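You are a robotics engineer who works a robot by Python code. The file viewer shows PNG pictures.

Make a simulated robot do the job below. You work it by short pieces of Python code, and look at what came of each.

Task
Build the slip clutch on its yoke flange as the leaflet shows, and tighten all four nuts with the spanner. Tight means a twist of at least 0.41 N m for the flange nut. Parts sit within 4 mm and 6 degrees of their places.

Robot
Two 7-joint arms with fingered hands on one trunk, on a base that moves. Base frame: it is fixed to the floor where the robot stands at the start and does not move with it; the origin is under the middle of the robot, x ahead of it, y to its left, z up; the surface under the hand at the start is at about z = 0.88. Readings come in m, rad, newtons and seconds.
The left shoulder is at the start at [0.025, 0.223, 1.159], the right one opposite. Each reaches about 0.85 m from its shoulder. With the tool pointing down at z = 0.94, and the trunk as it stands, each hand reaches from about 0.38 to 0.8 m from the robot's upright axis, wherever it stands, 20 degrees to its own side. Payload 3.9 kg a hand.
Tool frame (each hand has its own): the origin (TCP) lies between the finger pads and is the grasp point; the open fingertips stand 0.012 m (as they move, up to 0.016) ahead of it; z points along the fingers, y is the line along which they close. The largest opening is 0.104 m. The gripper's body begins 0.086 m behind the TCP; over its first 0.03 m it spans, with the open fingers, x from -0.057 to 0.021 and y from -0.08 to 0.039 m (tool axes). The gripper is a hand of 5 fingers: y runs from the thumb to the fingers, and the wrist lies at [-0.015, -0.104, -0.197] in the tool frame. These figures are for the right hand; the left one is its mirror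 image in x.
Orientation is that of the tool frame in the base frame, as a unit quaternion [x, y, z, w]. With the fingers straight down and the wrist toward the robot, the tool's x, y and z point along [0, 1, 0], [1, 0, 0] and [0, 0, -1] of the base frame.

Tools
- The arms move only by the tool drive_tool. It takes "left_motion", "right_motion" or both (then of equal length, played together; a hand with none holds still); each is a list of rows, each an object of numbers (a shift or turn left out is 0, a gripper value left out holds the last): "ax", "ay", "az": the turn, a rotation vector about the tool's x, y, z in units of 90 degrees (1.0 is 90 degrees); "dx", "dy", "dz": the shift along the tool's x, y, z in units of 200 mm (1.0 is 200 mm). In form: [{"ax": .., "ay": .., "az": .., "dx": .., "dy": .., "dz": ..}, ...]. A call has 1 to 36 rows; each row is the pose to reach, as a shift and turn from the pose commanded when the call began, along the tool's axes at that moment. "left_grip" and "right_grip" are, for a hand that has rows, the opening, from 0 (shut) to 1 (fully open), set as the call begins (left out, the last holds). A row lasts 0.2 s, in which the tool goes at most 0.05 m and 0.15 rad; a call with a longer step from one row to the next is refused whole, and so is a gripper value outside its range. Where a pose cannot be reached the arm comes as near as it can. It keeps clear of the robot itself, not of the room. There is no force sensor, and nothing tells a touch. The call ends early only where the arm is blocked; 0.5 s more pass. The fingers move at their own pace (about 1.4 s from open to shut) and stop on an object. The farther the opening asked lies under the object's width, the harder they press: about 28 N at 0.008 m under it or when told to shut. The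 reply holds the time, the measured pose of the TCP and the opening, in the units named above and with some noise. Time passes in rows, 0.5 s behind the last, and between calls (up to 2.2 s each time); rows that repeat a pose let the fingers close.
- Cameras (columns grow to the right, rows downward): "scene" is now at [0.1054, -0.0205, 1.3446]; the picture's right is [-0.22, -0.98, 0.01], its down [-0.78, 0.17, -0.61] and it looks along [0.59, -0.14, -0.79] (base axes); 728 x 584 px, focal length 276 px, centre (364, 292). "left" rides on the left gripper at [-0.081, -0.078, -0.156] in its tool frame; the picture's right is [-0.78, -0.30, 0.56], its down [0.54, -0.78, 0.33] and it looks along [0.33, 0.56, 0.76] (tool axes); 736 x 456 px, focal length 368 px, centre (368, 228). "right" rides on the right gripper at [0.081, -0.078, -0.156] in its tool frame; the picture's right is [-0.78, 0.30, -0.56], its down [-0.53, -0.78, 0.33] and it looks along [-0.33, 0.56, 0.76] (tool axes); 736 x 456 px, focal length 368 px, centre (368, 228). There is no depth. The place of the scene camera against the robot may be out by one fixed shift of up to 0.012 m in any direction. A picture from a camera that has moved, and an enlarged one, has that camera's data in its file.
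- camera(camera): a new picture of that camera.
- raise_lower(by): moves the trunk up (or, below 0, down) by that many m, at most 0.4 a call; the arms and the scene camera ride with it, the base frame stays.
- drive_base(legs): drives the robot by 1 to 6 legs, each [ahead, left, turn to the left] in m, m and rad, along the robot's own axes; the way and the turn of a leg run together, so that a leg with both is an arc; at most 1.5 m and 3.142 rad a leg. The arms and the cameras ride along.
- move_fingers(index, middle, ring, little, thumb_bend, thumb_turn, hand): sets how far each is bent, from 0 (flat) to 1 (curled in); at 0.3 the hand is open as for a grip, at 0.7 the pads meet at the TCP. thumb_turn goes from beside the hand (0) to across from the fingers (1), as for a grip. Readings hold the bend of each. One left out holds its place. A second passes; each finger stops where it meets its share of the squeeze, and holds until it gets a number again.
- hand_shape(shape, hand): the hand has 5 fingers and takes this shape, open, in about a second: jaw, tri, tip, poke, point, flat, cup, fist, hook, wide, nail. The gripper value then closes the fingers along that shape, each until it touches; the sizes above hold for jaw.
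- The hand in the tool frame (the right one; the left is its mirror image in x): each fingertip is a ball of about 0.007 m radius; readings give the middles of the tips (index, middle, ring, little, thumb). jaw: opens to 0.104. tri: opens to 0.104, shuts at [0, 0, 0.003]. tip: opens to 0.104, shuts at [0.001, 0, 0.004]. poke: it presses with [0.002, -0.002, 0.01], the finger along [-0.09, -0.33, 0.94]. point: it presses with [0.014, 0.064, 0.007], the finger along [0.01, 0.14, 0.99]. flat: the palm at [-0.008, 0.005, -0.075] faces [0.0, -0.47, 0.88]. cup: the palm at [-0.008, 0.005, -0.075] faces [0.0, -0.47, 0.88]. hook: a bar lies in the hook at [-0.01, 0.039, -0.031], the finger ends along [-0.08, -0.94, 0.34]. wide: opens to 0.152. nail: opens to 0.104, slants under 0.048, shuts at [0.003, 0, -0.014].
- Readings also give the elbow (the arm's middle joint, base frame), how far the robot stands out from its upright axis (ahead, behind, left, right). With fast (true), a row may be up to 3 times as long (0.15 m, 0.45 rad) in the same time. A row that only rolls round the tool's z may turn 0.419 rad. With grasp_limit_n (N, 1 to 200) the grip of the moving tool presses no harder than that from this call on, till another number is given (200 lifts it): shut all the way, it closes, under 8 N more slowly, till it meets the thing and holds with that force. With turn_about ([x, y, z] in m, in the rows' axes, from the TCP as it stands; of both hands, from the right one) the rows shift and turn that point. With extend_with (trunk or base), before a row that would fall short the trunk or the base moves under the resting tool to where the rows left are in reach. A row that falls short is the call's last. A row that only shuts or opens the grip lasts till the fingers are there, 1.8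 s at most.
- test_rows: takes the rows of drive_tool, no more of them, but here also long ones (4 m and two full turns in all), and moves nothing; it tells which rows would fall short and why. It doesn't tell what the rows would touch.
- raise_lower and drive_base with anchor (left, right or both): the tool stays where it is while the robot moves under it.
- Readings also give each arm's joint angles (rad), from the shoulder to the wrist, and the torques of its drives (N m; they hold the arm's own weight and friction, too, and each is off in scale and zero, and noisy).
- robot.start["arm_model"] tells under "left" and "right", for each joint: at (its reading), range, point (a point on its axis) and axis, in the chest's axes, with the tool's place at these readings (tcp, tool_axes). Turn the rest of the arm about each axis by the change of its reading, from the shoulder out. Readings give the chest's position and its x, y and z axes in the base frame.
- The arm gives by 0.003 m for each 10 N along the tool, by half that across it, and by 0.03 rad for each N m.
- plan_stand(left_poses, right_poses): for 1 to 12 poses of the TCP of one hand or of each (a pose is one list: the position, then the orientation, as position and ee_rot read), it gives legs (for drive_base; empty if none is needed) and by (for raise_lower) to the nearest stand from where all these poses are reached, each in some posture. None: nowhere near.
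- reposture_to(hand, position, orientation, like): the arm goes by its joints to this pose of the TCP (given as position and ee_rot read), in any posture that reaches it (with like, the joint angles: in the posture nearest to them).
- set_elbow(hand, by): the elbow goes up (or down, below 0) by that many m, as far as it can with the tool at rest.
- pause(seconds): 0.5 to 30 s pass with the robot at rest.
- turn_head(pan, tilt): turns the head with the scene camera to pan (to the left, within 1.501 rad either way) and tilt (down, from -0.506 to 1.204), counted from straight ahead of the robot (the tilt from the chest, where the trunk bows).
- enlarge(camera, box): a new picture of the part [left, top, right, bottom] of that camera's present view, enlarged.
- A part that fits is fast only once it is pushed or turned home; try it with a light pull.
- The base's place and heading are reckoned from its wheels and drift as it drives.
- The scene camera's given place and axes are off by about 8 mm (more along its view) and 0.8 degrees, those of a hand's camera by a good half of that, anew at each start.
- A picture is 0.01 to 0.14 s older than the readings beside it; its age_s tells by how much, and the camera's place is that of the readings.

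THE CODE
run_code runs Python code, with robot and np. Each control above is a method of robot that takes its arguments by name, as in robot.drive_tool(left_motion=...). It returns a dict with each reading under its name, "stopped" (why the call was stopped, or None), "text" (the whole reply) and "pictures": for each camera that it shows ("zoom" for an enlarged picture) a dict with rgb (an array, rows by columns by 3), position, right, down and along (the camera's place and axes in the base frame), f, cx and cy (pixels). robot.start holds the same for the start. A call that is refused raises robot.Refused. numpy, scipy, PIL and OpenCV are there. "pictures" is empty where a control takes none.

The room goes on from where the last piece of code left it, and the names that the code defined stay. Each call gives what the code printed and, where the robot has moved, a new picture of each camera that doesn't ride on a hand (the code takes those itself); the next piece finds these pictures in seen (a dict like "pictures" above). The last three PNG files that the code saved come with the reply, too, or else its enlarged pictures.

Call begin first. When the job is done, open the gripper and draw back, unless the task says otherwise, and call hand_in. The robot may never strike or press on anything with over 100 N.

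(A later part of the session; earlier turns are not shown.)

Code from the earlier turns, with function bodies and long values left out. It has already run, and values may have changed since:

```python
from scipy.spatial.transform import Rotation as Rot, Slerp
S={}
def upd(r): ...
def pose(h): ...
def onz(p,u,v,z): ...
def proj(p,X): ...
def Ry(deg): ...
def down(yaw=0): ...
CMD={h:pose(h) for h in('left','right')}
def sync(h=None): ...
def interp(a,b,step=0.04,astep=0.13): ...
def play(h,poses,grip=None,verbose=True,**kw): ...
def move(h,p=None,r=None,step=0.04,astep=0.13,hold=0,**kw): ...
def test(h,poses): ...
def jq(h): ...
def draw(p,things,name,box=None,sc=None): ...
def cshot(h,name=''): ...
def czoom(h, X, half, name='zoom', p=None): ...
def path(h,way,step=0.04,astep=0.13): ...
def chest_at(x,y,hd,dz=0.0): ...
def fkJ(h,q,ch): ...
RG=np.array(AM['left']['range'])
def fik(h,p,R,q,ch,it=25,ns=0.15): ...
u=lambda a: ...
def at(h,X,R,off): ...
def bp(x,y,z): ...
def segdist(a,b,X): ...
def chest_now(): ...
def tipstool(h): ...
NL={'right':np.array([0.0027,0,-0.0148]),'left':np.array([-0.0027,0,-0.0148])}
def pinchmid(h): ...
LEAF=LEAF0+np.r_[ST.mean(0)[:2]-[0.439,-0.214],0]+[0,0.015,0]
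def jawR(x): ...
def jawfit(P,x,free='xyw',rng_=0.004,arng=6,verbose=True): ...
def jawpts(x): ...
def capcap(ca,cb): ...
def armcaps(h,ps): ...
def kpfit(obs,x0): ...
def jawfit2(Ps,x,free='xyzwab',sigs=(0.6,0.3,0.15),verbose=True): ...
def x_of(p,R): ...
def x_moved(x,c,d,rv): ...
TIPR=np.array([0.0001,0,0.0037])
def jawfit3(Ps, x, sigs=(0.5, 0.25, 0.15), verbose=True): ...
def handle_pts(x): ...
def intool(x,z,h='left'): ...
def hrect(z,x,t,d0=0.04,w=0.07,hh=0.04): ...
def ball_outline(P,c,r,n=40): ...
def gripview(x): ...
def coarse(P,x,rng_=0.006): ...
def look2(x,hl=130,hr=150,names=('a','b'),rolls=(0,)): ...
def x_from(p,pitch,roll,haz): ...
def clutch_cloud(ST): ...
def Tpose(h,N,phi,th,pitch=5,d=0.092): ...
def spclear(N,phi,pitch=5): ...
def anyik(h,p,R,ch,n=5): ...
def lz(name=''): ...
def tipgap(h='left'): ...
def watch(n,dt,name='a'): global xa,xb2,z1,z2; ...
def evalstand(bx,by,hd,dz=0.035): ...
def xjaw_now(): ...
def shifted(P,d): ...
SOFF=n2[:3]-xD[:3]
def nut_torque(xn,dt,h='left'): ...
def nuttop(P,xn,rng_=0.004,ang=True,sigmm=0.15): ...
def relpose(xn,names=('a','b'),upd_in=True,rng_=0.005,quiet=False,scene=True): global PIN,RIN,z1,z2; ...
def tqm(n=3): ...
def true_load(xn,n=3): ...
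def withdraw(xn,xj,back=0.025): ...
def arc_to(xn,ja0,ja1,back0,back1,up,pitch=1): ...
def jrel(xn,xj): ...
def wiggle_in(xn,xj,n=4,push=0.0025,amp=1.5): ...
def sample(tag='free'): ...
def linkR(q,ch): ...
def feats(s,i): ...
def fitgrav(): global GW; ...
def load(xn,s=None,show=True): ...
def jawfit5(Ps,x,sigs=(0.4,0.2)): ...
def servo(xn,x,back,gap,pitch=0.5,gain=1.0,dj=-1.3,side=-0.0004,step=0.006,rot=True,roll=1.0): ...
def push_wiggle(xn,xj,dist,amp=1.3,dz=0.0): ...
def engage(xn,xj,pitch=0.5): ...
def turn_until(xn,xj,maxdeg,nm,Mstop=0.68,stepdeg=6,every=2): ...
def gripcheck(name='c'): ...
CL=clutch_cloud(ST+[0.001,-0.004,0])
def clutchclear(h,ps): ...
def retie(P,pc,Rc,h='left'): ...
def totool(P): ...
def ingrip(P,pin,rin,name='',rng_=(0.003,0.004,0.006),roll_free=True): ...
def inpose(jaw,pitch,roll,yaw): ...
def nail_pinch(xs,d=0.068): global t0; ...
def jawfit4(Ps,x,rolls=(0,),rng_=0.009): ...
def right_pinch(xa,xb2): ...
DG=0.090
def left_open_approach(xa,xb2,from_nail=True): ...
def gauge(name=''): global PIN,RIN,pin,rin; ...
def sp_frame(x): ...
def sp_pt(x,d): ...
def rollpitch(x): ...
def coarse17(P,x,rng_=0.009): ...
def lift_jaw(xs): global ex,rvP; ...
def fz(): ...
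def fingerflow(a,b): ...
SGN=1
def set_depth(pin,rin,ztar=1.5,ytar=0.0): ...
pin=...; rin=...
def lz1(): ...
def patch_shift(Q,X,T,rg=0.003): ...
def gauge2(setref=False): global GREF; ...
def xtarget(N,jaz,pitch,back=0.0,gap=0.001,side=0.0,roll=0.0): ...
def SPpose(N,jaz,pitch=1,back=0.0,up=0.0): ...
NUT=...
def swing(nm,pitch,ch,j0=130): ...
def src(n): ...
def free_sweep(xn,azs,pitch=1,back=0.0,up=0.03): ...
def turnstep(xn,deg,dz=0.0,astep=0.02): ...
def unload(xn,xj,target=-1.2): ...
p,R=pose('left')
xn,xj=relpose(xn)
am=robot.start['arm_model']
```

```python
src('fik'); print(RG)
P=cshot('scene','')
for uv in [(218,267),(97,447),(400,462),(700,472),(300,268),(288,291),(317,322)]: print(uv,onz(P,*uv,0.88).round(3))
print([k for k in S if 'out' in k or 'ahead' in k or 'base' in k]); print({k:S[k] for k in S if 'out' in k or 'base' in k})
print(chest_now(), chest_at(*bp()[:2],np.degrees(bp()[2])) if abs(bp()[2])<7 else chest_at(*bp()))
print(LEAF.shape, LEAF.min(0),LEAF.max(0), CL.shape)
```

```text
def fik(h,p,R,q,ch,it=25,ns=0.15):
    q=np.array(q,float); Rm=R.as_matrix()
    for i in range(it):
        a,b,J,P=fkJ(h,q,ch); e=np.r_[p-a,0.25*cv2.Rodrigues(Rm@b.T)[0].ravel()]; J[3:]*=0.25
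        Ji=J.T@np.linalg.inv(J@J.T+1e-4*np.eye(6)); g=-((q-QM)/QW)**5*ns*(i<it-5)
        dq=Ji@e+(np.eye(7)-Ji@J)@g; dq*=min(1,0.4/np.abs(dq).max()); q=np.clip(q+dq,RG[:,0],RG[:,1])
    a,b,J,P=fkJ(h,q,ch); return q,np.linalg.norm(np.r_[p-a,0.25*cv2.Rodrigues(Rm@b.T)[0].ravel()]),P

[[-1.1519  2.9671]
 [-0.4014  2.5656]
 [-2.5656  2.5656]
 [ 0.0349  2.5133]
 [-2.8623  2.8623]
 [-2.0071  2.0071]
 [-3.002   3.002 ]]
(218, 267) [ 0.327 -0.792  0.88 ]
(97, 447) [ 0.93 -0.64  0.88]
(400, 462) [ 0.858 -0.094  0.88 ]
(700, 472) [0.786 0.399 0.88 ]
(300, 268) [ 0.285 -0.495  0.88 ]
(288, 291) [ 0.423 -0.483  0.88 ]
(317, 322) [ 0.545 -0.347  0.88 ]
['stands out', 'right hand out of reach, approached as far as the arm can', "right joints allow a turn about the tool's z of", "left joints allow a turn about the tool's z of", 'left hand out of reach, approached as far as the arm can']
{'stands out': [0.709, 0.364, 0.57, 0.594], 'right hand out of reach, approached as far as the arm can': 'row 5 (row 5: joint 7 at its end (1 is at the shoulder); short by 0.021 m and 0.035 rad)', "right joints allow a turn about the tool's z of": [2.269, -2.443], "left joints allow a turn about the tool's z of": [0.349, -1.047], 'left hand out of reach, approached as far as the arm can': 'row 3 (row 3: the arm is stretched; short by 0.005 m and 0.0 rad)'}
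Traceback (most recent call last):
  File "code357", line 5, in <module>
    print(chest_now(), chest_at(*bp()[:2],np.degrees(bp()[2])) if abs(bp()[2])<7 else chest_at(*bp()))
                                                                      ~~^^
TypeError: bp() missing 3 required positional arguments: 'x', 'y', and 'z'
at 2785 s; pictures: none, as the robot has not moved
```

```python
import time
print([k for k in S]); 
def Rflat(psi,top='thumb',tilt=0.0):
    z=u(psi); y=np.array([0,0,-1.0]) if top=='thumb' else np.array([0,0,1.0])
    return Rot.from_matrix(np.array([np.cross(y,z),y,z]).T)
rng=np.random.default_rng(0)
def margin(q): return min((q-RG[:,0]).min(),(RG[:,1]-q).min())
def iks(h,p,R,ch,n=10):
    out=[]
    for k in range(n):
        q0=rng.uniform([0.3,0.1,-2,0.5,-2.6,-1.5,-2.6],[2.2,1.3,2,2,2.6,1.5,2.6])
        q,e,P_=fik(h,p,R,q0,ch,it=40)
        if e<0.001 and margin(q)>0.08 and not any(np.abs(q-o[0]).max()<0.6 for o in out): out.append((q,P_))
    return out
ch0=chest_at(0,0,0)
t0=time.time()
for h,sg in (('left',1),):
  for a,l in [(0.5,0.0),(0.6,0.1),(0.65,0.2),(0.5,0.3)]:
    row=[]
    for psi in range(-120,121,30):
        o=iks(h,np.array([a,l,1.0235]),Rflat(psi),ch0,6)
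        row.append(f'{psi}:'+','.join(f'{margin(q):.1f}/e{P_[3][2]:.2f}' for q,P_ in o[:2]))
    print(h,a,l,' | '.join(row))
print(time.time()-t0)
```

```text
['stopped', 't', 'left_position', 'left_ee_rot', 'left_width', 'left_shape', 'left_bend', 'left_fingertips', 'left_joint angles', 'left_joint torques', 'left_elbow', 'right_position', 'right_ee_rot', 'right_width', 'right_shape', 'right_bend', 'right_fingertips', 'right_joint angles', 'right_joint torques', 'right_elbow', 'trunk travel left (down, up)', 'robot x, y, heading', 'stands out', 'chest position', 'chest axes', 'head pan, tilt', 'arm_model', 'taken', 'right hand out of reach, approached as far as the arm can', "right joints allow a turn about the tool's z of", "left joints allow a turn about the tool's z of", 'left hand out of reach, approached as far as the arm can']
left 0.5 0.0 -120:0.3/e1.07 | -90:0.9/e1.05 | -60:0.5/e0.95,0.2/e0.89 | -30:0.3/e1.09 | 0:0.4/e1.19 | 30:0.3/e1.25 | 60: | 90: | 120:
left 0.6 0.1 -120: | -90:0.1/e1.21,0.6/e1.07 | -60:0.9/e1.08,0.1/e0.94 | -30:0.6/e1.17,0.6/e1.08 | 0:0.5/e1.07,0.3/e1.16 | 30:0.2/e0.94,0.3/e1.17 | 60:0.2/e1.20,0.2/e1.18 | 90: | 120:
left 0.65 0.2 -120: | -90: | -60:1.0/e1.09,0.2/e1.24 | -30:0.7/e1.02,0.9/e1.12 | 0:0.2/e1.05 | 30:0.1/e0.94,0.3/e0.99 | 60:0.2/e1.12,0.4/e1.20 | 90: | 120:
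left 0.5 0.3 -120: | -90:0.4/e1.08,0.5/e1.12 | -60:0.7/e1.13,0.3/e1.32 | -30:0.4/e1.10,0.2/e0.89 | 0:0.2/e1.13,0.2/e1.04 | 30:0.2/e1.13,0.2/e0.88 | 60:0.1/e0.91 | 90:0.1/e1.24,0.1/e1.25 | 120:
2.8749051094055176
at 2785 s; pictures: none, as the robot has not moved
```

```python
print(S['robot x, y, heading'],S['trunk travel left (down, up)'],chest_now()[0],chest_at(1.1786,-0.094,164.5)[0]); print(LEAF.shape, LEAF.min(0),LEAF.max(0), CL.shape,CL.min(0),CL.max(0))
def caps2(h,p,Rm,P):
    m=np.array([1,1,1]) if h=='right' else np.array([-1,1,1]); T=lambda v: p+Rm@(np.array(v)*m)
    C=[(P[1],P[3],0.07),(P[3],P[5],0.05),(P[5],T([-0.015,-0.104,-0.197]),0.05),(T([-0.015,-0.104,-0.197]),T([-0.015,-0.03,-0.11]),0.042),(T([0.081,-0.078,-0.156]),T([0.03,-0.09,-0.17]),0.028),(T([0.005,-0.04,-0.09]),T([0,-0.025,-0.02]),0.018)]
    for x in (0.012,-0.016,-0.046): C+=[(T([x,0.0,-0.1]),T([x,0.035,-0.05]),0.012),(T([x,0.035,-0.05]),T([x*0.9,0.012,0.003]),0.009)]
    return C
def flatpose(N,phi,side,L=0.095):
    return np.r_[N[:2],1.0232]+L*u(phi),Rflat(phi+90*side)
def clear2(h,q,ch):
    p,Rm,J,P=fkJ(h,q,ch); C=caps2(h,p,Rm,P)
    return min(segdist(a,b,CL)-r for a,b,r in C),min(segdist(a,b,LEAF)-r for a,b,r in C),min(min(a[2],b[2])-r-0.88 for a,b,r in C),P
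def stroke(h,nm,side,ch,phi0,L=0.095,nseed=6,span=70):
    best=[]
    for q0,_ in iks(h,*flatpose(NUT[nm],phi0,side,L),ch,nseed):
        res={}
        for sg in (1,-1):
            q=q0
            for ph in range(phi0,phi0+sg*(span+1),sg*5):
                p,R=flatpose(NUT[nm],ph,side,L); q,e,_=fik(h,p,R,q,ch,it=14)
                q2,e2,_=fik(h,p+0.022*u(ph+16),R,q,ch,it=12); c=clear2(h,q,ch)
                if max(e,e2)>0.0015 or min(margin(q),margin(q2))<0.12 or c[0]<0.004 or c[1]<0.02 or c[2]<0.02 or q[3]<0.35: break
                res[ph]=(margin(q),c[0],c[1],q.copy(),c[3][3][2])
        if len(res)>len(best): best=res
    return best
def show(res):
    if not res: return '-'
    ks=sorted(res); return f'{ks[0]}..{ks[-1]} (mid margin {res[ks[len(ks)//2]][0]:.2f}, elbow z {res[ks[len(ks)//2]][4]:.2f})'
ch=chest_now(); t0=time.time()
for nm,side,ph in [('A',1,15),('D',1,-20),('D',-1,-60),('C',-1,-100)]:
    for L in (0.095,0.12): print(nm,side,L,show(stroke('left',nm,side,ch,ph,L)))
print(time.time()-t0)
```

```text
[1.1786, -0.0939, 2.872] [-0.308, 0.083] [ 1.1991 -0.1006  1.1904] [ 1.194  -0.0983  1.16  ]
(360, 3) [ 0.3944 -0.0788  0.88  ] [0.6052 0.3662 1.155 ] (296, 3) [ 0.3476 -0.3268  0.96  ] [ 0.5476 -0.1268  1.029 ]
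A 1 0.095 -15..45 (mid margin 0.85, elbow z 1.04)
A 1 0.12 -30..20 (mid margin 0.66, elbow z 1.12)
D 1 0.095 -20..50 (mid margin 0.87, elbow z 1.15)
D 1 0.12 -25..50 (mid margin 0.76, elbow z 1.15)
D -1 0.095 -110..-45 (mid margin 0.56, elbow z 1.15)
D -1 0.12 -130..-30 (mid margin 0.26, elbow z 1.17)
C -1 0.095 -125..-95 (mid margin 1.04, elbow z 1.12)
C -1 0.12 -120..-70 (mid margin 0.67, elbow z 1.14)
5.4225428104400635
at 2785 s; pictures: none, as the robot has not moved
```

```python
for L in (0.09,0.1,0.11):
    r=stroke('left','A',1,ch,15,L); print('A',L,show(r)); print('   ',[(k,round(r[k][0],2),int(r[k][1]*1000),int(r[k][2]*1000)) for k in sorted(r)])
ex_,ey_=u(7.6),u(97.6); Cc=np.array([0.448,-0.2275,0])
for dy in (-0.15,0.0,0.15):
    for H in (-20,7.6):
        b=Cc-0.53*ex_+dy*ey_; c_=chest_at(b[0],b[1],H,0.03)
        print(dy,H,b[:2].round(3),'B',show(stroke('left','B',1,c_,190,0.1,4)),'C',show(stroke('left','C',1,c_,240,0.1,4)))
```

```text
A 0.09 -10..50 (mid margin 0.81, elbow z 1.04)
    [(-10, np.float64(0.52), 4, 98), (-5, np.float64(0.59), 9, 92), (0, np.float64(0.67), 15, 86), (5, np.float64(0.74), 21, 80), (10, np.float64(0.79), 25, 74), (15, np.float64(0.84), 28, 67), (20, np.float64(0.81), 32, 61), (25, np.float64(0.76), 36, 55), (30, np.float64(0.71), 41, 48), (35, np.float64(0.68), 44, 42), (40, np.float64(0.65), 46, 35), (45, np.float64(0.61), 48, 27), (50, np.float64(0.49), 50, 20)]
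A 0.1 -20..45 (mid margin 0.83, elbow z 1.18)
    [(-20, np.float64(0.47), 4, 116), (-15, np.float64(0.6), 10, 110), (-10, np.float64(0.73), 14, 104), (-5, np.float64(0.86), 19, 97), (0, np.float64(0.99), 25, 91), (5, np.float64(0.98), 31, 84), (10, np.float64(0.9), 34, 77), (15, np.float64(0.83), 38, 70), (20, np.float64(0.77), 42, 63), (25, np.float64(0.72), 46, 56), (30, np.float64(0.68), 51, 49), (35, np.float64(0.65), 53, 42), (40, np.float64(0.62), 55, 35), (45, np.float64(0.61), 58, 27)]
A 0.11 -25..45 (mid margin 0.86, elbow z 1.13)
    [(-25, np.float64(0.33), 6, 129), (-20, np.float64(0.45), 13, 122), (-15, np.float64(0.57), 20, 116), (-10, np.float64(0.69), 24, 109), (-5, np.float64(0.81), 29, 103), (0, np.float64(0.93), 34, 96), (5, np.float64(0.93), 40, 89), (10, np.float64(0.86), 44, 81), (15, np.float64(0.79), 48, 74), (20, np.float64(0.73), 52, 67), (25, np.float64(0.68), 56, 59), (30, np.float64(0.64), 61, 52), (35, np.float64(0.61), 63, 43), (40, np.float64(0.6), 65, 35), (45, np.float64(0.58), 67, 27)]
-0.15 -20 [-0.058 -0.446] B 140..195 (mid margin 0.34, elbow z 1.34) C -
-0.15 7.6 [-0.058 -0.446] B 150..210 (mid margin 0.69, elbow z 1.13) C -
0.0 -20 [-0.077 -0.298] B - C -
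0.0 7.6 [-0.077 -0.298] B 130..205 (mid margin 0.66, elbow z 1.12) C 170..275 (mid margin 0.28, elbow z 1.11)
0.15 -20 [-0.097 -0.149] B - C 170..270 (mid margin 0.22, elbow z 1.19)
0.15 7.6 [-0.097 -0.149] B 125..255 (mid margin 0.45, elbow z 1.04) C -
at 2785 s; pictures: none, as the robot has not moved
```

```python
import dis
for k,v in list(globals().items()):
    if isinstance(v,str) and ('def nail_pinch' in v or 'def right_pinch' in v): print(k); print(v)
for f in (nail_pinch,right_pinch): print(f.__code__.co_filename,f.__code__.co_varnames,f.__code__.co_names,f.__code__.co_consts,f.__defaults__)
print(SGN,DG)
z=czoom('scene',np.array([0.485,-0.415,0.885]),45,'a')
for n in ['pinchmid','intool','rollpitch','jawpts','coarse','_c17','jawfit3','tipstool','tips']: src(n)
```

```text
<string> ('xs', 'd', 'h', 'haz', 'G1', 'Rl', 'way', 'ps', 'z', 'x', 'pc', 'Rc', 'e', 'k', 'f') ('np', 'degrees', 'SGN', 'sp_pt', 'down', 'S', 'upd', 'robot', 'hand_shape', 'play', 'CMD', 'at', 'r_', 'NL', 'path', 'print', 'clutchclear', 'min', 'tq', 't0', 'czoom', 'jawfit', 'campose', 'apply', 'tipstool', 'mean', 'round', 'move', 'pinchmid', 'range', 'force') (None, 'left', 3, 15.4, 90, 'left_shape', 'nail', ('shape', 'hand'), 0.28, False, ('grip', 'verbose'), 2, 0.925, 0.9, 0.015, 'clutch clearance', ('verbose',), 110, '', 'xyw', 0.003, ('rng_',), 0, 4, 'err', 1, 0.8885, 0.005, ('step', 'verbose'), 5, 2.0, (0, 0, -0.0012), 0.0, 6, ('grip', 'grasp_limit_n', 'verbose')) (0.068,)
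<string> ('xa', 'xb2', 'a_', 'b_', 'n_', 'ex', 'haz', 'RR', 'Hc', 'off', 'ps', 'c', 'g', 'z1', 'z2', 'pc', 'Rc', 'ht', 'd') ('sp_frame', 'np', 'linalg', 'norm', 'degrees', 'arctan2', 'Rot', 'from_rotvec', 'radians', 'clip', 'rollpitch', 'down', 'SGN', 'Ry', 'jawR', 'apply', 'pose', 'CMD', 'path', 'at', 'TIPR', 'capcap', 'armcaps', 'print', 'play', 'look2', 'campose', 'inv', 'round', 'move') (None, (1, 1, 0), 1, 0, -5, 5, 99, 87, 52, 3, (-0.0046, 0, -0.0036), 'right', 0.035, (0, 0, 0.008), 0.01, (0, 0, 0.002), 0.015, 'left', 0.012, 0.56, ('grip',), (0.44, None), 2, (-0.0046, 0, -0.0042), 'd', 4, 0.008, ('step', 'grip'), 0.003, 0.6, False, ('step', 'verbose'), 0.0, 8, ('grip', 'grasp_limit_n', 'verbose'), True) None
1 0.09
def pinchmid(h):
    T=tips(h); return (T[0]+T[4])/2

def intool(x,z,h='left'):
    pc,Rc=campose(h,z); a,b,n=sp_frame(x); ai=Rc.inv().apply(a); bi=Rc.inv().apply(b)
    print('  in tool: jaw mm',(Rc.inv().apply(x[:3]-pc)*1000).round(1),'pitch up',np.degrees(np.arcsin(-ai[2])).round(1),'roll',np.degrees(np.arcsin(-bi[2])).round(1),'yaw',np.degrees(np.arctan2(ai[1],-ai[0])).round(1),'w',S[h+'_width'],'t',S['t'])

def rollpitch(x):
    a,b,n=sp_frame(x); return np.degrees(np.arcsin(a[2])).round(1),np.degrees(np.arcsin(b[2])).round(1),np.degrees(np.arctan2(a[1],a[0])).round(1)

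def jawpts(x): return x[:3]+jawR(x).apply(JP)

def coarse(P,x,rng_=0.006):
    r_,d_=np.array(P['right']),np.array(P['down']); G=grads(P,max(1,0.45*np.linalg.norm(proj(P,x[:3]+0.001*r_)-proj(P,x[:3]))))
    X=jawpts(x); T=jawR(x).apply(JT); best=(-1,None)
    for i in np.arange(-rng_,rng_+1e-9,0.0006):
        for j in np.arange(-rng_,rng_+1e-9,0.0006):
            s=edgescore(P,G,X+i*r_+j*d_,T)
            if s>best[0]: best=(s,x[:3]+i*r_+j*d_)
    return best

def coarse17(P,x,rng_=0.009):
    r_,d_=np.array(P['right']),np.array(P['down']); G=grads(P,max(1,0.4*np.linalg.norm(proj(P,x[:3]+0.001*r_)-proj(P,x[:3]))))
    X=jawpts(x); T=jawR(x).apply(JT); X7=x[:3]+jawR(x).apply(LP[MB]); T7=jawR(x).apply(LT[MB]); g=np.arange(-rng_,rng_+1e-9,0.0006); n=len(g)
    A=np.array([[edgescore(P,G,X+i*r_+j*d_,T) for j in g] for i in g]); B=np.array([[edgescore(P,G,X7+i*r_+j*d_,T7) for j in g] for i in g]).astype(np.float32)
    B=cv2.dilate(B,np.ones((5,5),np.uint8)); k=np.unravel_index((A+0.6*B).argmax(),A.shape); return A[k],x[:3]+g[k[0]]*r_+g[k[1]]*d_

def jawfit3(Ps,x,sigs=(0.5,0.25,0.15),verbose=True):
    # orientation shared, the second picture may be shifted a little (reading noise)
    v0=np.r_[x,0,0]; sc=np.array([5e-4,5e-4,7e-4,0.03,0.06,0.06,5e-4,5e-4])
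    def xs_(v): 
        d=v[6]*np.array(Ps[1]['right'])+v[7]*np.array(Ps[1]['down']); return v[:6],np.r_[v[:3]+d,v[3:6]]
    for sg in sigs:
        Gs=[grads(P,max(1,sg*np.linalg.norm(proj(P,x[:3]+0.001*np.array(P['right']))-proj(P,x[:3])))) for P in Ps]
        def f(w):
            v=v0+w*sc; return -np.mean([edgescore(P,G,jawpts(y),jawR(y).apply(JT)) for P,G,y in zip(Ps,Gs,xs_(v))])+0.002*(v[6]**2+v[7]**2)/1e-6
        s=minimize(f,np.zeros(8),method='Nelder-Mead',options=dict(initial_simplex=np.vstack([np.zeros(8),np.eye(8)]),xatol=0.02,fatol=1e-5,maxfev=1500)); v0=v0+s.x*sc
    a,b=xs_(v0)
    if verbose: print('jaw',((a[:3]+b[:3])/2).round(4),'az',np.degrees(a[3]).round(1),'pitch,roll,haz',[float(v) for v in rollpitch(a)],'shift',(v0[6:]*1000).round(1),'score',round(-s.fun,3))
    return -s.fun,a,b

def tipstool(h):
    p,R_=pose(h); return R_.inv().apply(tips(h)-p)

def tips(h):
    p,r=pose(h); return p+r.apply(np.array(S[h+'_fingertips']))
at 2785 s; pictures: a.png
```

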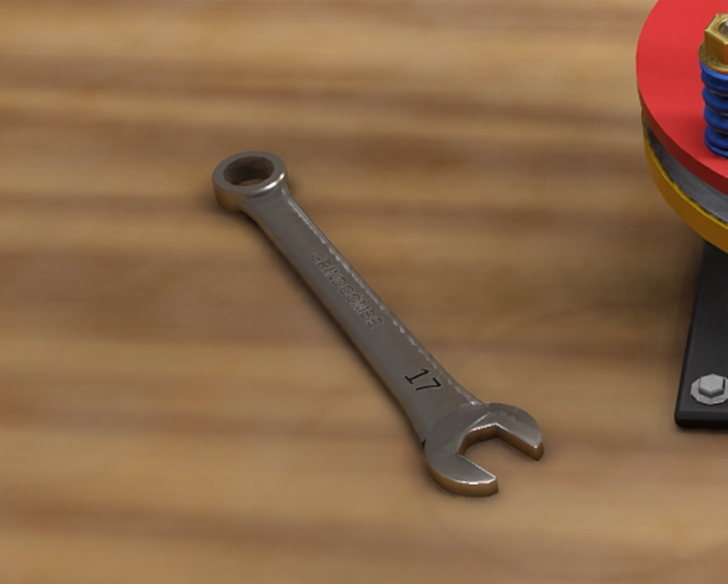

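```python
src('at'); print(TIPR,NL)
def xspan(J,haz,th,rho):
    # spanner whose ring end rests on the table where it lay when the jaw was at J
    x=x_from(np.r_[J,0.8865],0,0,haz); PIV=np.r_[sp_pt(x,0.199)[:2],0.880]; ex=u(haz)
    x=x_moved(x,PIV,np.zeros(3),np.radians(th)*np.cross(ex,[0,0,1.0])); a,b,n=sp_frame(x)
    return x_moved(x,sp_pt(x,0.0),np.zeros(3),np.radians(rho)*a)
def right_for(J,haz,th,rho):
    x0=xspan(J,haz,11,0); RR=down(haz+99)*Ry(52); Hc=x0[:3]+jawR(x0).apply([-0.0046,0,-0.0036]); p=Hc-RR.apply(TIPR)
    x1=xspan(J,haz,th,rho); D=jawR(x1)*jawR(x0).inv(); return x1[:3]+D.apply(p-x0[:3]),D*RR
def left_flat(x,L=0.1,zc=0.0035,back=0.0):
    a,b,n=sp_frame(x); return sp_pt(x,L)+(zc+back)*b,Rot.from_matrix(np.array([-a,-n,-b]).T)
def follow(h,q,a,b,ch,st=0.03):
    em=0; mg=9
    for p,R in interp(a,b,st,0.1): q,e,_=fik(h,p,R,q,ch,it=14); em=max(em,e); mg=min(mg,margin(q))
    return q,em,mg
def simho(J,haz,th,rho,ch):
    r0=right_for(J,haz,11,0); qr,e0,_=follow('right',jq('right'),CMD['right'],(np.array([0.78,-0.03,1.04]),r0[1]),ch); qr,e0,_=follow('right',qr,(np.array([0.78,-0.03,1.04]),r0[1]),r0,ch)
    r1=right_for(J,haz,th,rho); qr,e1,m1=follow('right',qr,r0,r1,ch)
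    x=xspan(J,haz,th,rho); l0=(np.r_[sp_pt(xspan(J,haz,0,0),0.068)[:2],0.95],down(haz+90)); ql,_,_=follow('left',jq('left'),CMD['left'],l0,ch)
    l1=left_flat(x,back=0.04); ql,e2,m2=follow('left',ql,l0,l1,ch); l2=left_flat(x); ql,e3,m3=follow('left',ql,l1,l2,ch)
    cr=clear2('right',qr,ch); cl=clear2('left',ql,ch); cc=capcap(caps2('left',*[fkJ('left',ql,ch)[i] for i in (0,1,3)]),caps2('right',*[fkJ('right',qr,ch)[i] for i in (0,1,3)]))
    l3=(l2[0]+[0,0,0.17],l2[1]); q4,e4,m4=follow('left',ql,l2,l3,ch); l4=flatpose(NUT['A'],20,1,0.125); l4=(l4[0]+[0,0,0.05],l4[1]); q5,e5,m5=follow('left',q4,l3,l4,ch)
    print(J,haz,th,rho,f'| R err {max(e0,e1)*1000:.1f} mg {m1:.2f} leaf {cr[1]:.3f} tab {cr[2]:.3f} | L err {max(e2,e3)*1000:.1f} mg {min(m2,m3):.2f} clutch {cl[0]:.3f} tab {cl[2]:.3f} | hands {cc} | on to A err {max(e4,e5)*1000:.1f} mg {min(m4,m5):.2f}',q5.round(1))
ch=chest_now()
for J,haz in [((0.72,-0.2),90),((0.72,-0.2),115),((0.70,-0.25),100),((0.70,-0.25),130),((0.74,-0.15),73),((0.68,-0.2),130)]:
    for th,rho in [(20,50)]: simho(np.array(J),haz,th,rho,ch)
```

```text
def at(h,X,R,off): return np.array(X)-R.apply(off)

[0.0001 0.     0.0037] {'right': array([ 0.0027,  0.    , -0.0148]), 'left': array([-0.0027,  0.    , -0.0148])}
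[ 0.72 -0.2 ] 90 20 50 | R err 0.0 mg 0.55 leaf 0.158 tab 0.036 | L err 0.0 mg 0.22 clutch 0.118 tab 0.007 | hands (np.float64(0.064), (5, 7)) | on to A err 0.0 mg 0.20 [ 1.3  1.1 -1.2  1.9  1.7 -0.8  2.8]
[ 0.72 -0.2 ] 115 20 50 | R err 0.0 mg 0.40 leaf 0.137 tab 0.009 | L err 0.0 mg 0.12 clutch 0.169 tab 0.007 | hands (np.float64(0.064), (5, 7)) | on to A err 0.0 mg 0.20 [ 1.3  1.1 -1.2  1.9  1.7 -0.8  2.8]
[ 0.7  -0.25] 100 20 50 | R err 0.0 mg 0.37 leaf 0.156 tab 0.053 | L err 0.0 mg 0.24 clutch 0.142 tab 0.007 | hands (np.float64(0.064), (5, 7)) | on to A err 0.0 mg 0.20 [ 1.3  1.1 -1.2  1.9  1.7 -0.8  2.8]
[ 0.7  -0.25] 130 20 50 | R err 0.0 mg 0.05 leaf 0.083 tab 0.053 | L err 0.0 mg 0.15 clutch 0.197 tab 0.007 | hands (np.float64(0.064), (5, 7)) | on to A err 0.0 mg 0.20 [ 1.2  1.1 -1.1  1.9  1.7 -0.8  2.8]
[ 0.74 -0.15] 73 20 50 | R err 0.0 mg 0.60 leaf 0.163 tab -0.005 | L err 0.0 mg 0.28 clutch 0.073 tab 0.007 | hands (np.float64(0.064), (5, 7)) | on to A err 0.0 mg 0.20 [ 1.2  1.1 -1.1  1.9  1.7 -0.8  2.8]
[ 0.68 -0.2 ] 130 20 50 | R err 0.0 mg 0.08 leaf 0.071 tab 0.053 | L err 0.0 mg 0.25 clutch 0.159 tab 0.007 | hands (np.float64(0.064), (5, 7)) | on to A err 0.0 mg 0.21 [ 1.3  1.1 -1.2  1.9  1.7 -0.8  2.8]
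at 2785 s; pictures: none, as the robot has not moved
```

```python
for ph in (-15,15,45):
    print(ph)
    for q,P_ in iks('left',*flatpose(NUT['A'],ph,1,0.1),ch,25): print('   ',q.round(2),'mg',round(margin(q),2),'elbow',P_[3].round(2))
x=xspan(np.array([0.70,-0.25]),100,22,50); print('handover')
for q,P_ in iks('left',*left_flat(x),ch,25): print('   ',q.round(2),'mg',round(margin(q),2),'elbow',P_[3].round(2))
c_=chest_at(-0.085,-0.298,7.6,0.03)
for nm,ph in (('B',140),('B',200),('C',190),('C',250)):
    print(nm,ph)
    for q,P_ in iks('left',*flatpose(NUT[nm],ph,1,0.1),c_,20): print('   ',q.round(2),'mg',round(margin(q),2),'elbow',P_[3].round(2))
```

```text
-15
    [ 1.8  -0.02  2.18  1.11 -1.52 -1.9   0.63] mg 0.1 elbow [ 0.79 -0.23  1.24]
    [ 1.49  0.94 -1.59  1.11 -0.65  1.36 -1.57] mg 0.65 elbow [ 0.84 -0.5   1.17]
    [ 1.8  -0.02  2.19  1.11  1.62  1.9  -2.51] mg 0.1 elbow [ 0.79 -0.23  1.24]
    [ 1.05  0.82 -0.73  1.11 -1.17  1.61 -1.37] mg 0.4 elbow [ 0.84 -0.47  1.08]
    [ 1.02  0.79 -0.65  1.11  1.92 -1.65  1.79] mg 0.36 elbow [ 0.84 -0.47  1.07]
    [ 1.34  0.93 -1.32  1.11  2.34 -1.42  1.65] mg 0.53 elbow [ 0.84 -0.49  1.14]
15
    [ 1.36  1.11 -1.45  1.68 -1.1   0.71 -0.76] mg 0.83 elbow [ 0.87 -0.54  1.15]
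    [ 0.63  0.68 -0.25  1.68 -1.73  1.36 -0.64] mg 0.65 elbow [ 0.89 -0.46  0.99]
    [ 2.01 -0.27  2.34  1.68  1.89  1.56 -2.41] mg 0.13 elbow [ 0.83 -0.16  1.3 ]
    [ 0.63  0.66 -0.22  1.68  1.4  -1.38  2.49] mg 0.51 elbow [ 0.89 -0.45  0.99]
    [ 1.33  1.11 -1.41  1.68  2.02 -0.72  2.39] mg 0.61 elbow [ 0.87 -0.54  1.15]
    [-0.98  2.26  0.53  1.68  0.05  0.43 -1.6 ] mg 0.17 elbow [ 0.85 -0.49  1.29]
45
    [ 2.1   0.73 -2.47  1.9   0.45 -0.33 -1.56] mg 0.09 elbow [ 0.83 -0.45  1.3 ]
    [ 0.63  0.52 -0.38  1.9  -2.41  1.27  0.07] mg 0.46 elbow [ 0.89 -0.41  0.96]
    [ 0.57 -0.16  0.2   1.9   0.31 -1.65  2.58] mg 0.24 elbow [ 0.94 -0.21  0.92]
    [ 1.06  0.9  -1.07  1.9   0.89 -0.88 -2.65] mg 0.35 elbow [ 0.85 -0.49  1.09]
    [ 1.68  0.93 -1.87  1.9   0.85 -0.57 -2.25] mg 0.62 elbow [ 0.83 -0.49  1.2 ]
    [ 1.38  0.95 -1.49  1.9  -2.25  0.71  0.68] mg 0.61 elbow [ 0.84 -0.5   1.15]
handover
    [ 1.83 -0.09  2.06  1.71  1.51  1.46  2.02] mg 0.31 elbow [ 0.8  -0.21  1.26]
    [ 0.31  1.06 -0.06  1.71  1.45 -1.68  0.66] mg 0.33 elbow [ 0.97 -0.56  1.04]
    [ 2.02  0.04  2.28  1.71 -1.83 -1.21 -1.08] mg 0.29 elbow [ 0.8  -0.25  1.31]
    [ 0.44  1.28 -0.4   1.71 -1.5   1.44 -2.48] mg 0.53 elbow [ 0.96 -0.59  1.1 ]
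    [ 1.36  1.43 -1.53  1.71  1.86 -1.19  0.62] mg 0.81 elbow [ 0.96 -0.6   1.17]
    [ 0.69  1.37 -0.74  1.71  1.74 -1.32  0.65] mg 0.69 elbow [ 0.96 -0.6   1.14]
    [ 1.58  1.42 -1.77  1.71 -1.25  1.16 -2.53] mg 0.47 elbow [ 0.95 -0.6   1.18]
    [ 0.94  1.41 -1.04  1.71 -1.35  1.26 -2.5 ] mg 0.5 elbow [ 0.96 -0.6   1.15]
B 140
    [ 1.44  0.69 -1.45  1.25 -0.81  1.76 -1.77] mg 0.24 elbow [0.14 0.15 1.14]
    [ 1.42  0.68 -1.42  1.25  2.32 -1.77  1.38] mg 0.23 elbow [0.14 0.15 1.14]
B 200
    [ 0.53  0.63 -0.44  2.24 -1.8   1.34 -0.36] mg 0.28 elbow [0.02 0.13 0.96]
    [ 0.43  0.42 -0.26  2.24  1.25 -1.58  2.71] mg 0.28 elbow [0.02 0.07 0.92]
    [ 1.    0.98 -1.07  2.24 -1.63  0.84 -0.28] mg 0.28 elbow [0.04 0.21 1.08]
C 190
    [ 1.4   0.73 -1.52  2.08 -1.53  0.66 -0.29] mg 0.43 elbow [0.13 0.16 1.13]
    [ 0.62  0.31 -0.55  2.08  1.23 -1.5   2.71] mg 0.29 elbow [0.08 0.04 0.93]
    [ 0.73  0.45 -0.71  2.08 -1.83  1.32 -0.38] mg 0.43 elbow [0.09 0.08 0.96]
    [ 1.7   0.7  -1.88  2.08  1.79 -0.42  2.78] mg 0.22 elbow [0.14 0.16 1.2 ]
    [ 1.92  0.62 -2.14  2.08 -1.01  0.23 -0.6 ] mg 0.43 elbow [0.15 0.14 1.26]
C 250
    [ 0.98  0.   -1.27  1.99  0.17 -1.64 -2.12] mg 0.36 elbow [ 0.17 -0.06  1.  ]
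    [ 1.58  0.04 -1.74  1.99  0.53 -1.42 -1.52] mg 0.44 elbow [ 0.23 -0.04  1.17]
    [ 1.6   0.04 -1.76  1.99 -2.6   1.4   1.65] mg 0.26 elbow [ 0.23 -0.04  1.18]
at 2785 s; pictures: none, as the robot has not moved
```

```python
J0=onz(z,487,447,0.8865); R0_=onz(z,250,170,0.889); print(J0,R0_); haz=np.degrees(np.arctan2(*(J0-R0_)[[1,0]])); print(haz)
J0=J0-SOFF*[1,1,0]*0
xs=x_from(np.r_[J0[:2],0.8865],0,0,haz-1.3)
G1=sp_pt(xs,0.068); p,R=CMD['left']
ps=path('left',[(p+[0.02,-0.05,0.01],R),(np.r_[G1[:2]+[0,-0.03],1.0],down(haz+90)),(np.r_[G1[:2],0.95],down(haz+90))],0.025,0.1)
print(clutchclear('left',ps).min()); print(test('left',ps))
```

```text
[ 0.556  -0.3445  0.8865] [ 0.424  -0.4844  0.889 ]
46.663522902020915
0.022
every row is in reach
left fingertips at the last pose, as now bent (base frame): [[0.513, -0.387, 0.948], [0.504, -0.402, 0.95], [0.498, -0.418, 1.015], [0.494, -0.429, 1.017], [0.515, -0.397, 0.952]]
at 2785 s; pictures: scene
```

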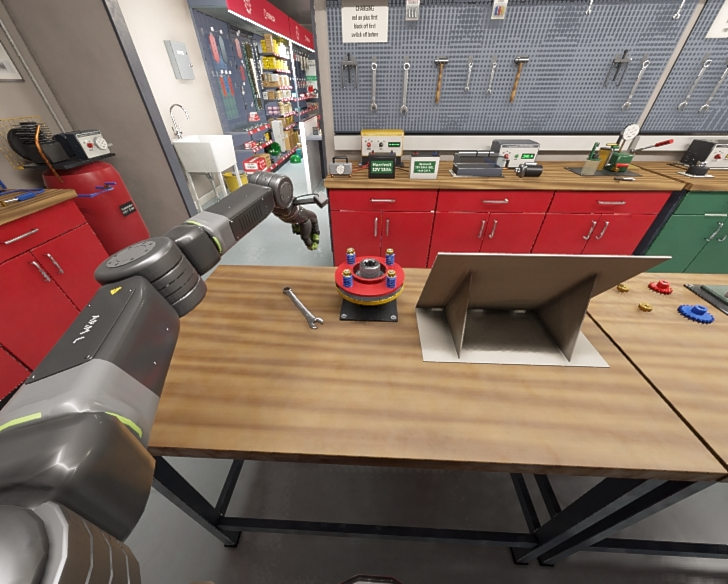

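```python
play('left',ps[:4],verbose=False); upd(robot.hand_shape(shape='nail',hand='left')); play('left',ps[4:],grip=0.28)
z=czoom('left',xs[:3],130,''); c=coarse17(z,xs,0.012); print(c); xs[:3]=onz(z,*proj(z,c[1]),0.8865); xs=jawfit(z,xs,'xyw',rng_=0.002)
draw(z,[jawpts(xs),np.array([sp_pt(xs,d) for d in (0.03,0.05,0.068)])],'a',sc=1);
```

```text
left at [ 0.5137 -0.3976  0.95  ] err mm [ 2.3 -1.6  0. ] deg [0.1 0.2 0. ] w 0.0294 t 2789.9
(np.float64(0.7109356728317479), array([ 0.5601, -0.3522,  0.8816]))
jaw [ 0.5617 -0.353   0.8865] az 60.4 tilt [0. 0.] score 0.728
at 2790 s; pictures: scene, a.png
```

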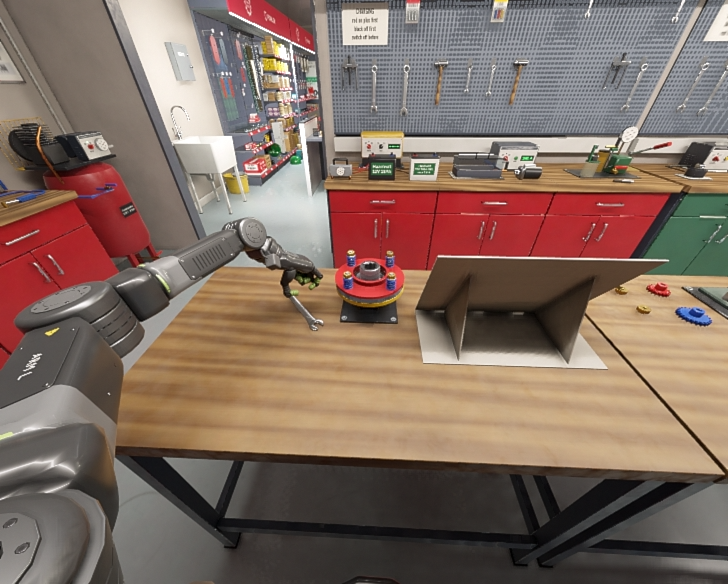

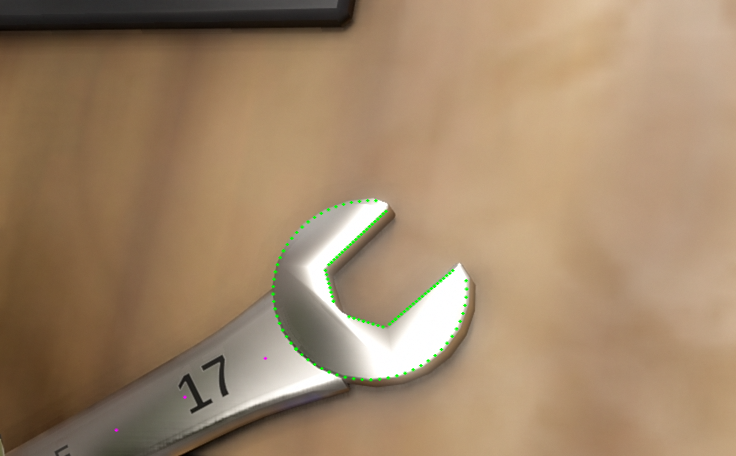

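```python
xs=nail_pinch(xs,0.075); print(S['left_width'],(tipstool('left')*1000).round(1)[[0,4]],pinchmid('left'))
cshot('left','l');
```

```text
clutch clearance 0.027
jaw [ 0.5617 -0.352   0.8865] az 60.7 tilt [0. 0.] score 0.652
err [ 0.0001  0.0043 -0.0176]
[ 0.5119 -0.4063  0.8886] [ 0.1 -0.1  0.1]
[ 0.5125 -0.4064  0.8885] [-0.6 -0.1  1.9]
[ 0.5124 -0.4064  0.8885] [-0.3 -0.4  3.9]
left at [ 0.5091 -0.4078  0.8735] err mm [-0.1 -1.7  2.4] deg [ 0.1 -0.1  0.2] w 0.0133 t 2797.6
0.0133 [[ -2.4  11.1 -13.9]
 [ -2.5 -16.7 -15.2]] [ 0.5128 -0.4081  0.8881]
at 2798 s; pictures: scene, l.png
```

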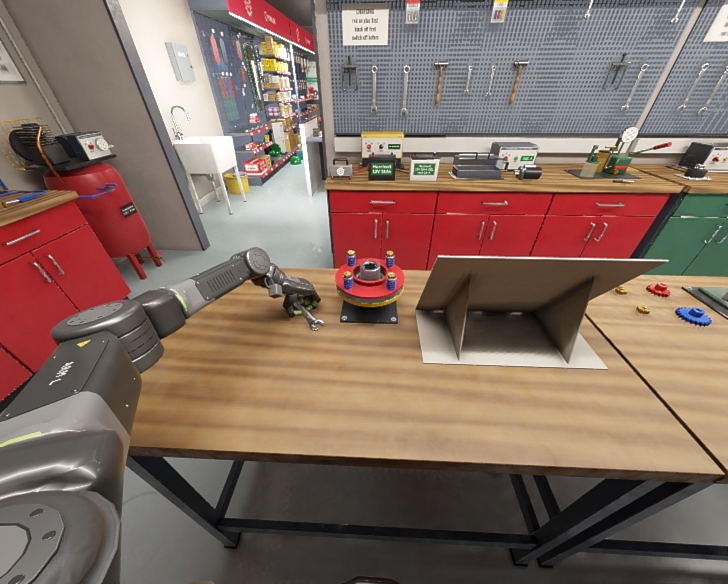

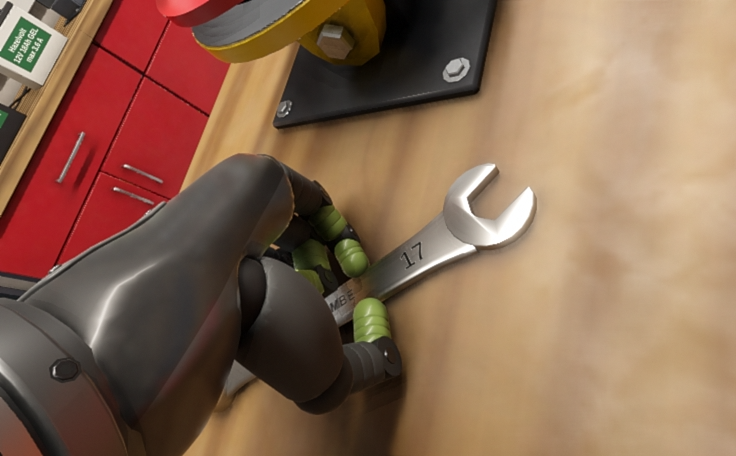

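```python
p,R=CMD['left']; move('left',p+[0,0,0.0042],step=0.004,verbose=False); p,R=CMD['left']
xt=x_from(np.r_[0.70,-0.25,0.8865],0,0,98); Gt=sp_pt(xt,0.075); Rt=down(98+90); pt=np.r_[at('left',Gt,Rt,NL['left'])[:2],p[2]]
way=[(np.r_[0.60,-0.385,p[2]],down(150)),(pt,Rt)]
ps=path('left',way,0.01,0.04); print(len(ps),clutchclear('left',ps).min(),test('left',ps[:36]))
play('left',ps[:len(ps)//2]); cshot('left','a'); print(S['left_width'])
```

```text
27 0.048 every row is in reach
left fingertips at the last pose, as now bent (base frame): [[0.705, -0.325, 0.888], [0.72, -0.336, 0.931], [0.725, -0.351, 0.938], [0.727, -0.363, 0.944], [0.732, -0.322, 0.889]]
left at [ 0.6211 -0.3757  0.8766] err mm [ 0.8 -1.1  1.3] deg [ 0.  -0.3 -0.1] w 0.0106 t 2802.9
0.0106
at 2803 s; pictures: scene, a.png
```

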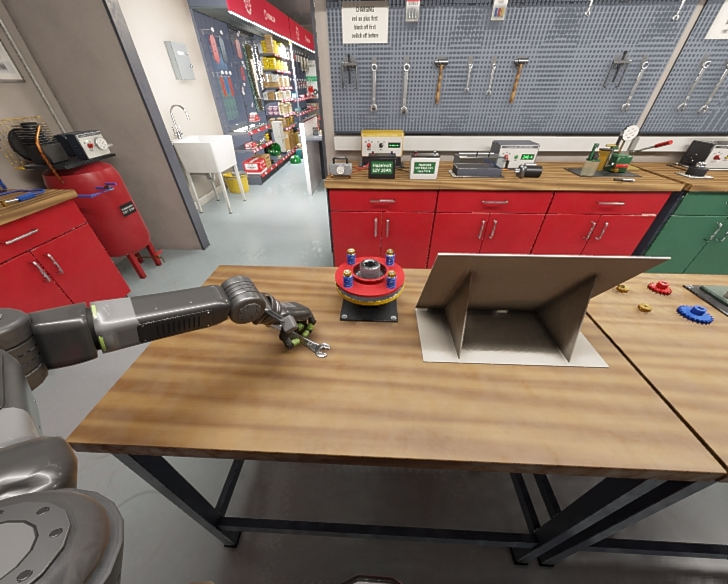

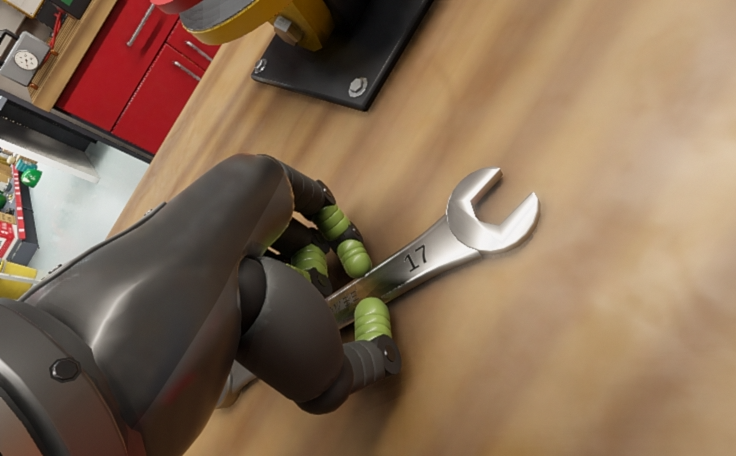

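```python
play('left',ps[len(ps)//2:]); print(S['left_width'])
play('left',[CMD['left']],grip=0.28,verbose=False); move('left',CMD['left'][0]+[0,0,0.03],step=0.012,verbose=False)
xs=xt.copy(); z=czoom('left',xs[:3],130,''); c=coarse17(z,xs,0.012); print(c); xs[:3]=onz(z,*proj(z,c[1]),0.8865); xs=jawfit(z,xs,'xyw',rng_=0.002,arng=12)
draw(z,[jawpts(xs),np.array([sp_pt(xs,d) for d in (0.03,0.05,0.068)])],'a',sc=1);
```

```text
left at [ 0.7154 -0.3276  0.8757] err mm [ 0.1 -1.3  0.4] deg [ 0.2  0.3 -0.1] w 0.011 t 2806.8
0.011
(np.float64(0.6547236731935325), array([ 0.7055, -0.2528,  0.8842]))
jaw [ 0.7065 -0.2524  0.8865] az 111.9 tilt [0. 0.] score 0.651
at 2809 s; pictures: scene, a.png
```

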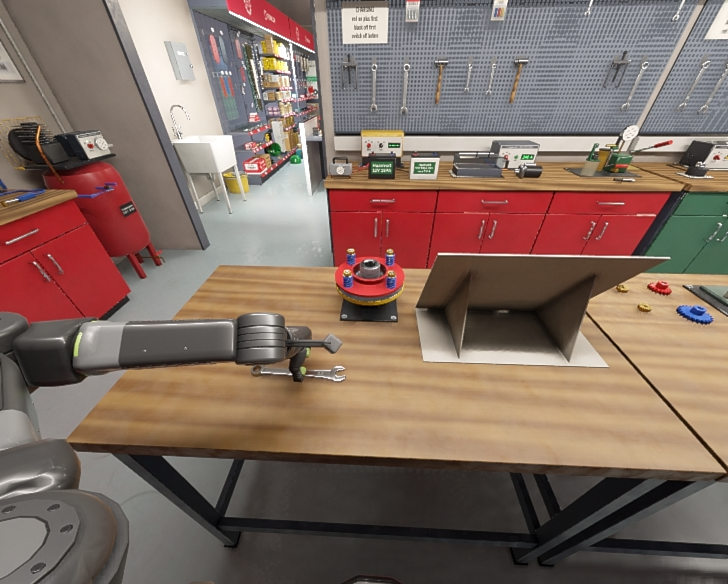

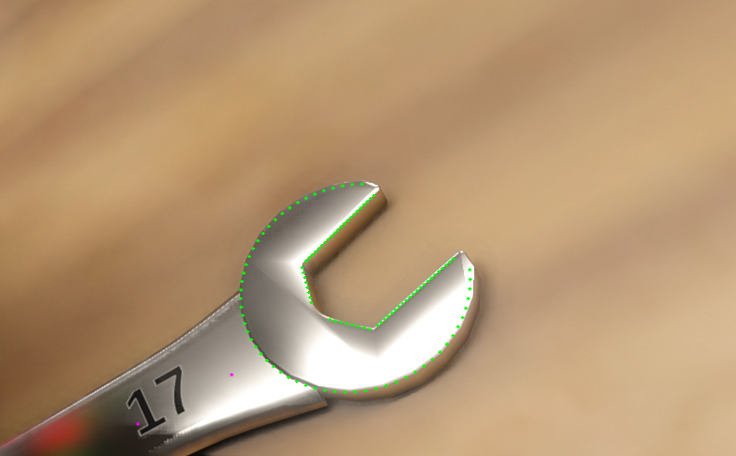

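```python
q=jq('left'); print(q.round(2)); ch=chest_now(); haz=np.degrees(xs[3])-16.2
def flip(q):
    q=q.copy(); q[4]+=-np.pi if q[4]>0 else np.pi; q[5]*=-1; q[6]+=-np.pi if q[6]>0 else np.pi; return q
print(flip(q).round(2))
J=xs[:2]; x=xspan(J,haz,22,50)
l1=left_flat(x,back=0.07); print(l1[0])
for q_,P_ in iks('left',*l1,ch,20): print('   ',q_.round(2),'mg',round(margin(q_),2),'elbow',P_[3].round(2))
print(S['right_shape'],S['right_width'])
```

```text
[ 1.    1.4  -1.27  2.3   0.64 -1.29  1.46]
[ 1.    1.4  -1.27  2.3  -2.5   1.29 -1.68]
[ 0.6768 -0.3856  0.9723]
    [ 1.59  1.33 -1.64  1.45  1.95 -1.37  0.43] mg 0.63 elbow [ 0.93 -0.58  1.19]
    [ 0.78  1.19 -0.53  1.45  1.63 -1.67  0.49] mg 0.34 elbow [ 0.92 -0.57  1.11]
    [1.85 0.   1.96 1.45 1.42 1.58 2.12] mg 0.41 elbow [ 0.79 -0.24  1.27]
    [ 0.96  1.26 -0.81  1.45 -1.41  1.56 -2.66] mg 0.34 elbow [ 0.93 -0.58  1.14]
    [ 1.82 -0.    1.93  1.45 -1.69 -1.6  -1.03] mg 0.4 elbow [ 0.79 -0.24  1.26]
tip 0.0574
at 2809 s; pictures: none, as the robot has not moved
```

```python
move('left',np.array([0.72,-0.40,1.08]),down(172),step=0.04)
q=jq('left'); qf=flip(q); print(q.round(2),qf.round(2)); ch=chest_now()
for t in np.linspace(0,1,7):
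    qq=q+(qf-q)*t; c=clear2('left',qq,ch); print(fkJ('left',qq,ch)[0].round(2),np.round(c[:3],2))
```

```text
left at [ 0.7209 -0.4003  1.0802] err mm [ 0.9 -0.3  0.2] deg [0.1 0.4 0. ] w 0.0291 t 2810.8
[ 1.34  1.72 -1.03  2.21  1.38 -1.26  0.68] [ 1.34  1.72 -1.03  2.21 -1.76  1.26 -2.46]
[ 0.72 -0.4   1.08] [0.21 0.31 0.19]
[ 0.62 -0.42  1.18] [0.21 0.29 0.24]
[ 0.61 -0.39  1.3 ] [0.27 0.28 0.24]
[ 0.66 -0.3   1.35] [0.29 0.25 0.24]
[ 0.72 -0.23  1.28] [0.27 0.21 0.24]
[ 0.74 -0.26  1.15] [0.22 0.21 0.23]
[ 0.72 -0.4   1.08] [0.21 0.31 0.19]
at 2811 s; pictures: scene
```

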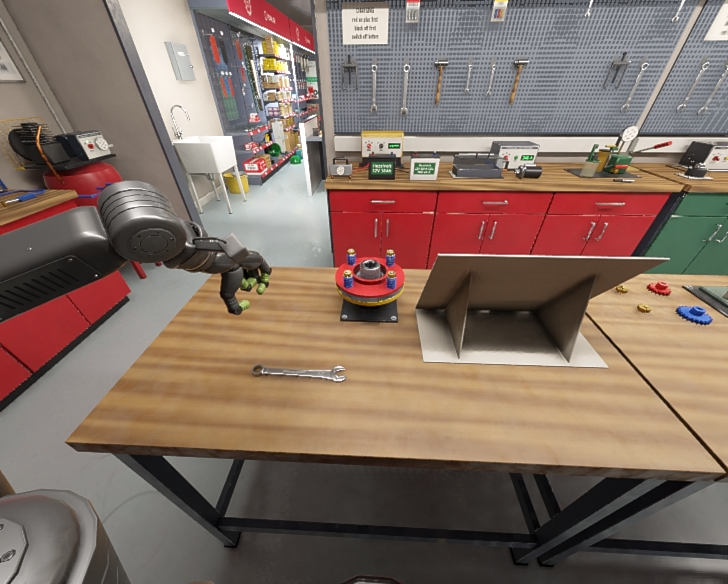

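```python
p,R=CMD['left']
try:
    r=upd(robot.reposture_to(hand='left',position=p.tolist(),orientation=R.as_quat().tolist(),like=qf.tolist())); print(r['text'][:500])
except robot.Refused as e: print('refused',e)
print(jq('left').round(2)); sync('left')
```

```text
t: 2816.0
left_position: [0.7204, -0.4007, 1.08]
left_ee_rot: [-0.657, 0.754, -0.001, 0.001]
left_width: 0.0291
left_shape: nail
left_bend: [0.71, 0.93, 0.95, 0.96, 0.5, 1.0]
left_fingertips: [[-0.0013, 0.0213, -0.0145], [0.009, -0.0026, -0.0482], [0.0247, -0.0065, -0.0557], [0.0372, -0.008, -0.0618], [-0.0026, -0.0215, -0.0149]]
left_joint angles: [1.192, 1.723, -0.874, 2.203, -1.738, 1.258, -2.464]
left_joint torques: [5.51, 4.11, 7.03, -1.86, -0.34, -0.47, 0.04]
left_elbow: [1.0419, -0.6242, 
[ 1.19  1.72 -0.87  2.2  -1.74  1.26 -2.46]
at 2816 s; pictures: scene
```

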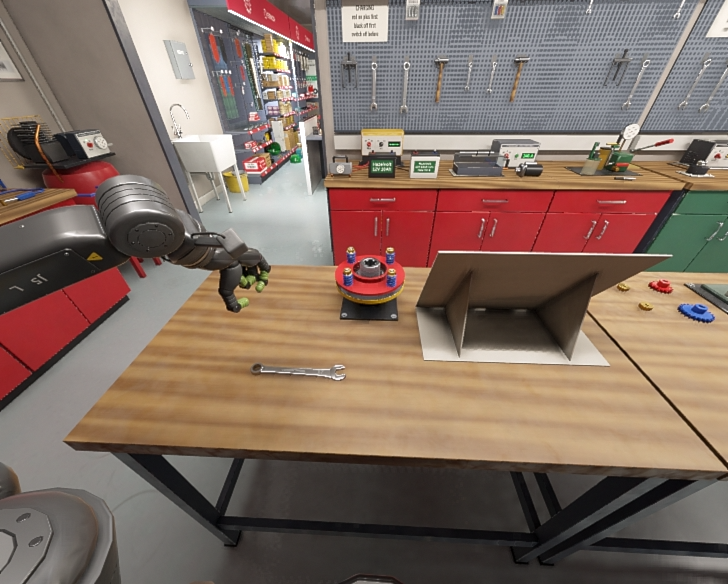

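```python
G1=sp_pt(xs,0.068); Rl=down(haz+90); x=xspan(J,haz,22,50); l1=left_flat(x,back=0.05); l2=left_flat(x)
up=lambda pr,dz:(pr[0]+[0,0,dz],pr[1])
seq=[(np.r_[G1[:2],0.875],Rl),(np.r_[G1[:2]+[0,-0.03],0.98],Rl),l1,l2,up(l2,0.15),up(flatpose(NUT['A'],0,1,0.16),0.06),up(flatpose(NUT['A'],28,1,0.125),0.03),flatpose(NUT['A'],28,1,0.1),flatpose(NUT['A'],0,1,0.1),flatpose(NUT['A'],-18,1,0.1),flatpose(NUT['A'],-18,1,0.125),flatpose(NUT['A'],10,1,0.125),flatpose(NUT['A'],44,1,0.125),flatpose(NUT['A'],44,1,0.1)]
print(test('left',seq))
r0=right_for(J,haz,11,0); seq=[(np.array([0.85,0.2,1.18]),down(175)*Ry(15)),(np.array([0.78,-0.03,1.04]),r0[1]),(r0[0]+0.055*u(haz)+[0,0,0.02],r0[1]),r0]+[right_for(J,haz,22,r) for r in (0,25,50)]
print(test('right',seq))
```

```text
every row is in reach
left fingertips at the last pose, as now bent (base frame): [[0.576, -0.107, 1.003], [0.607, -0.124, 1.027], [0.624, -0.118, 1.031], [0.637, -0.114, 1.031], [0.577, -0.107, 1.046]]
every row is in reach
right fingertips at the last pose, as now bent (base frame): [[0.691, -0.291, 0.981], [0.717, -0.232, 0.988], [0.707, -0.216, 0.987], [0.7, -0.205, 0.988], [0.732, -0.255, 0.935]]
at 2816 s; pictures: scene
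```

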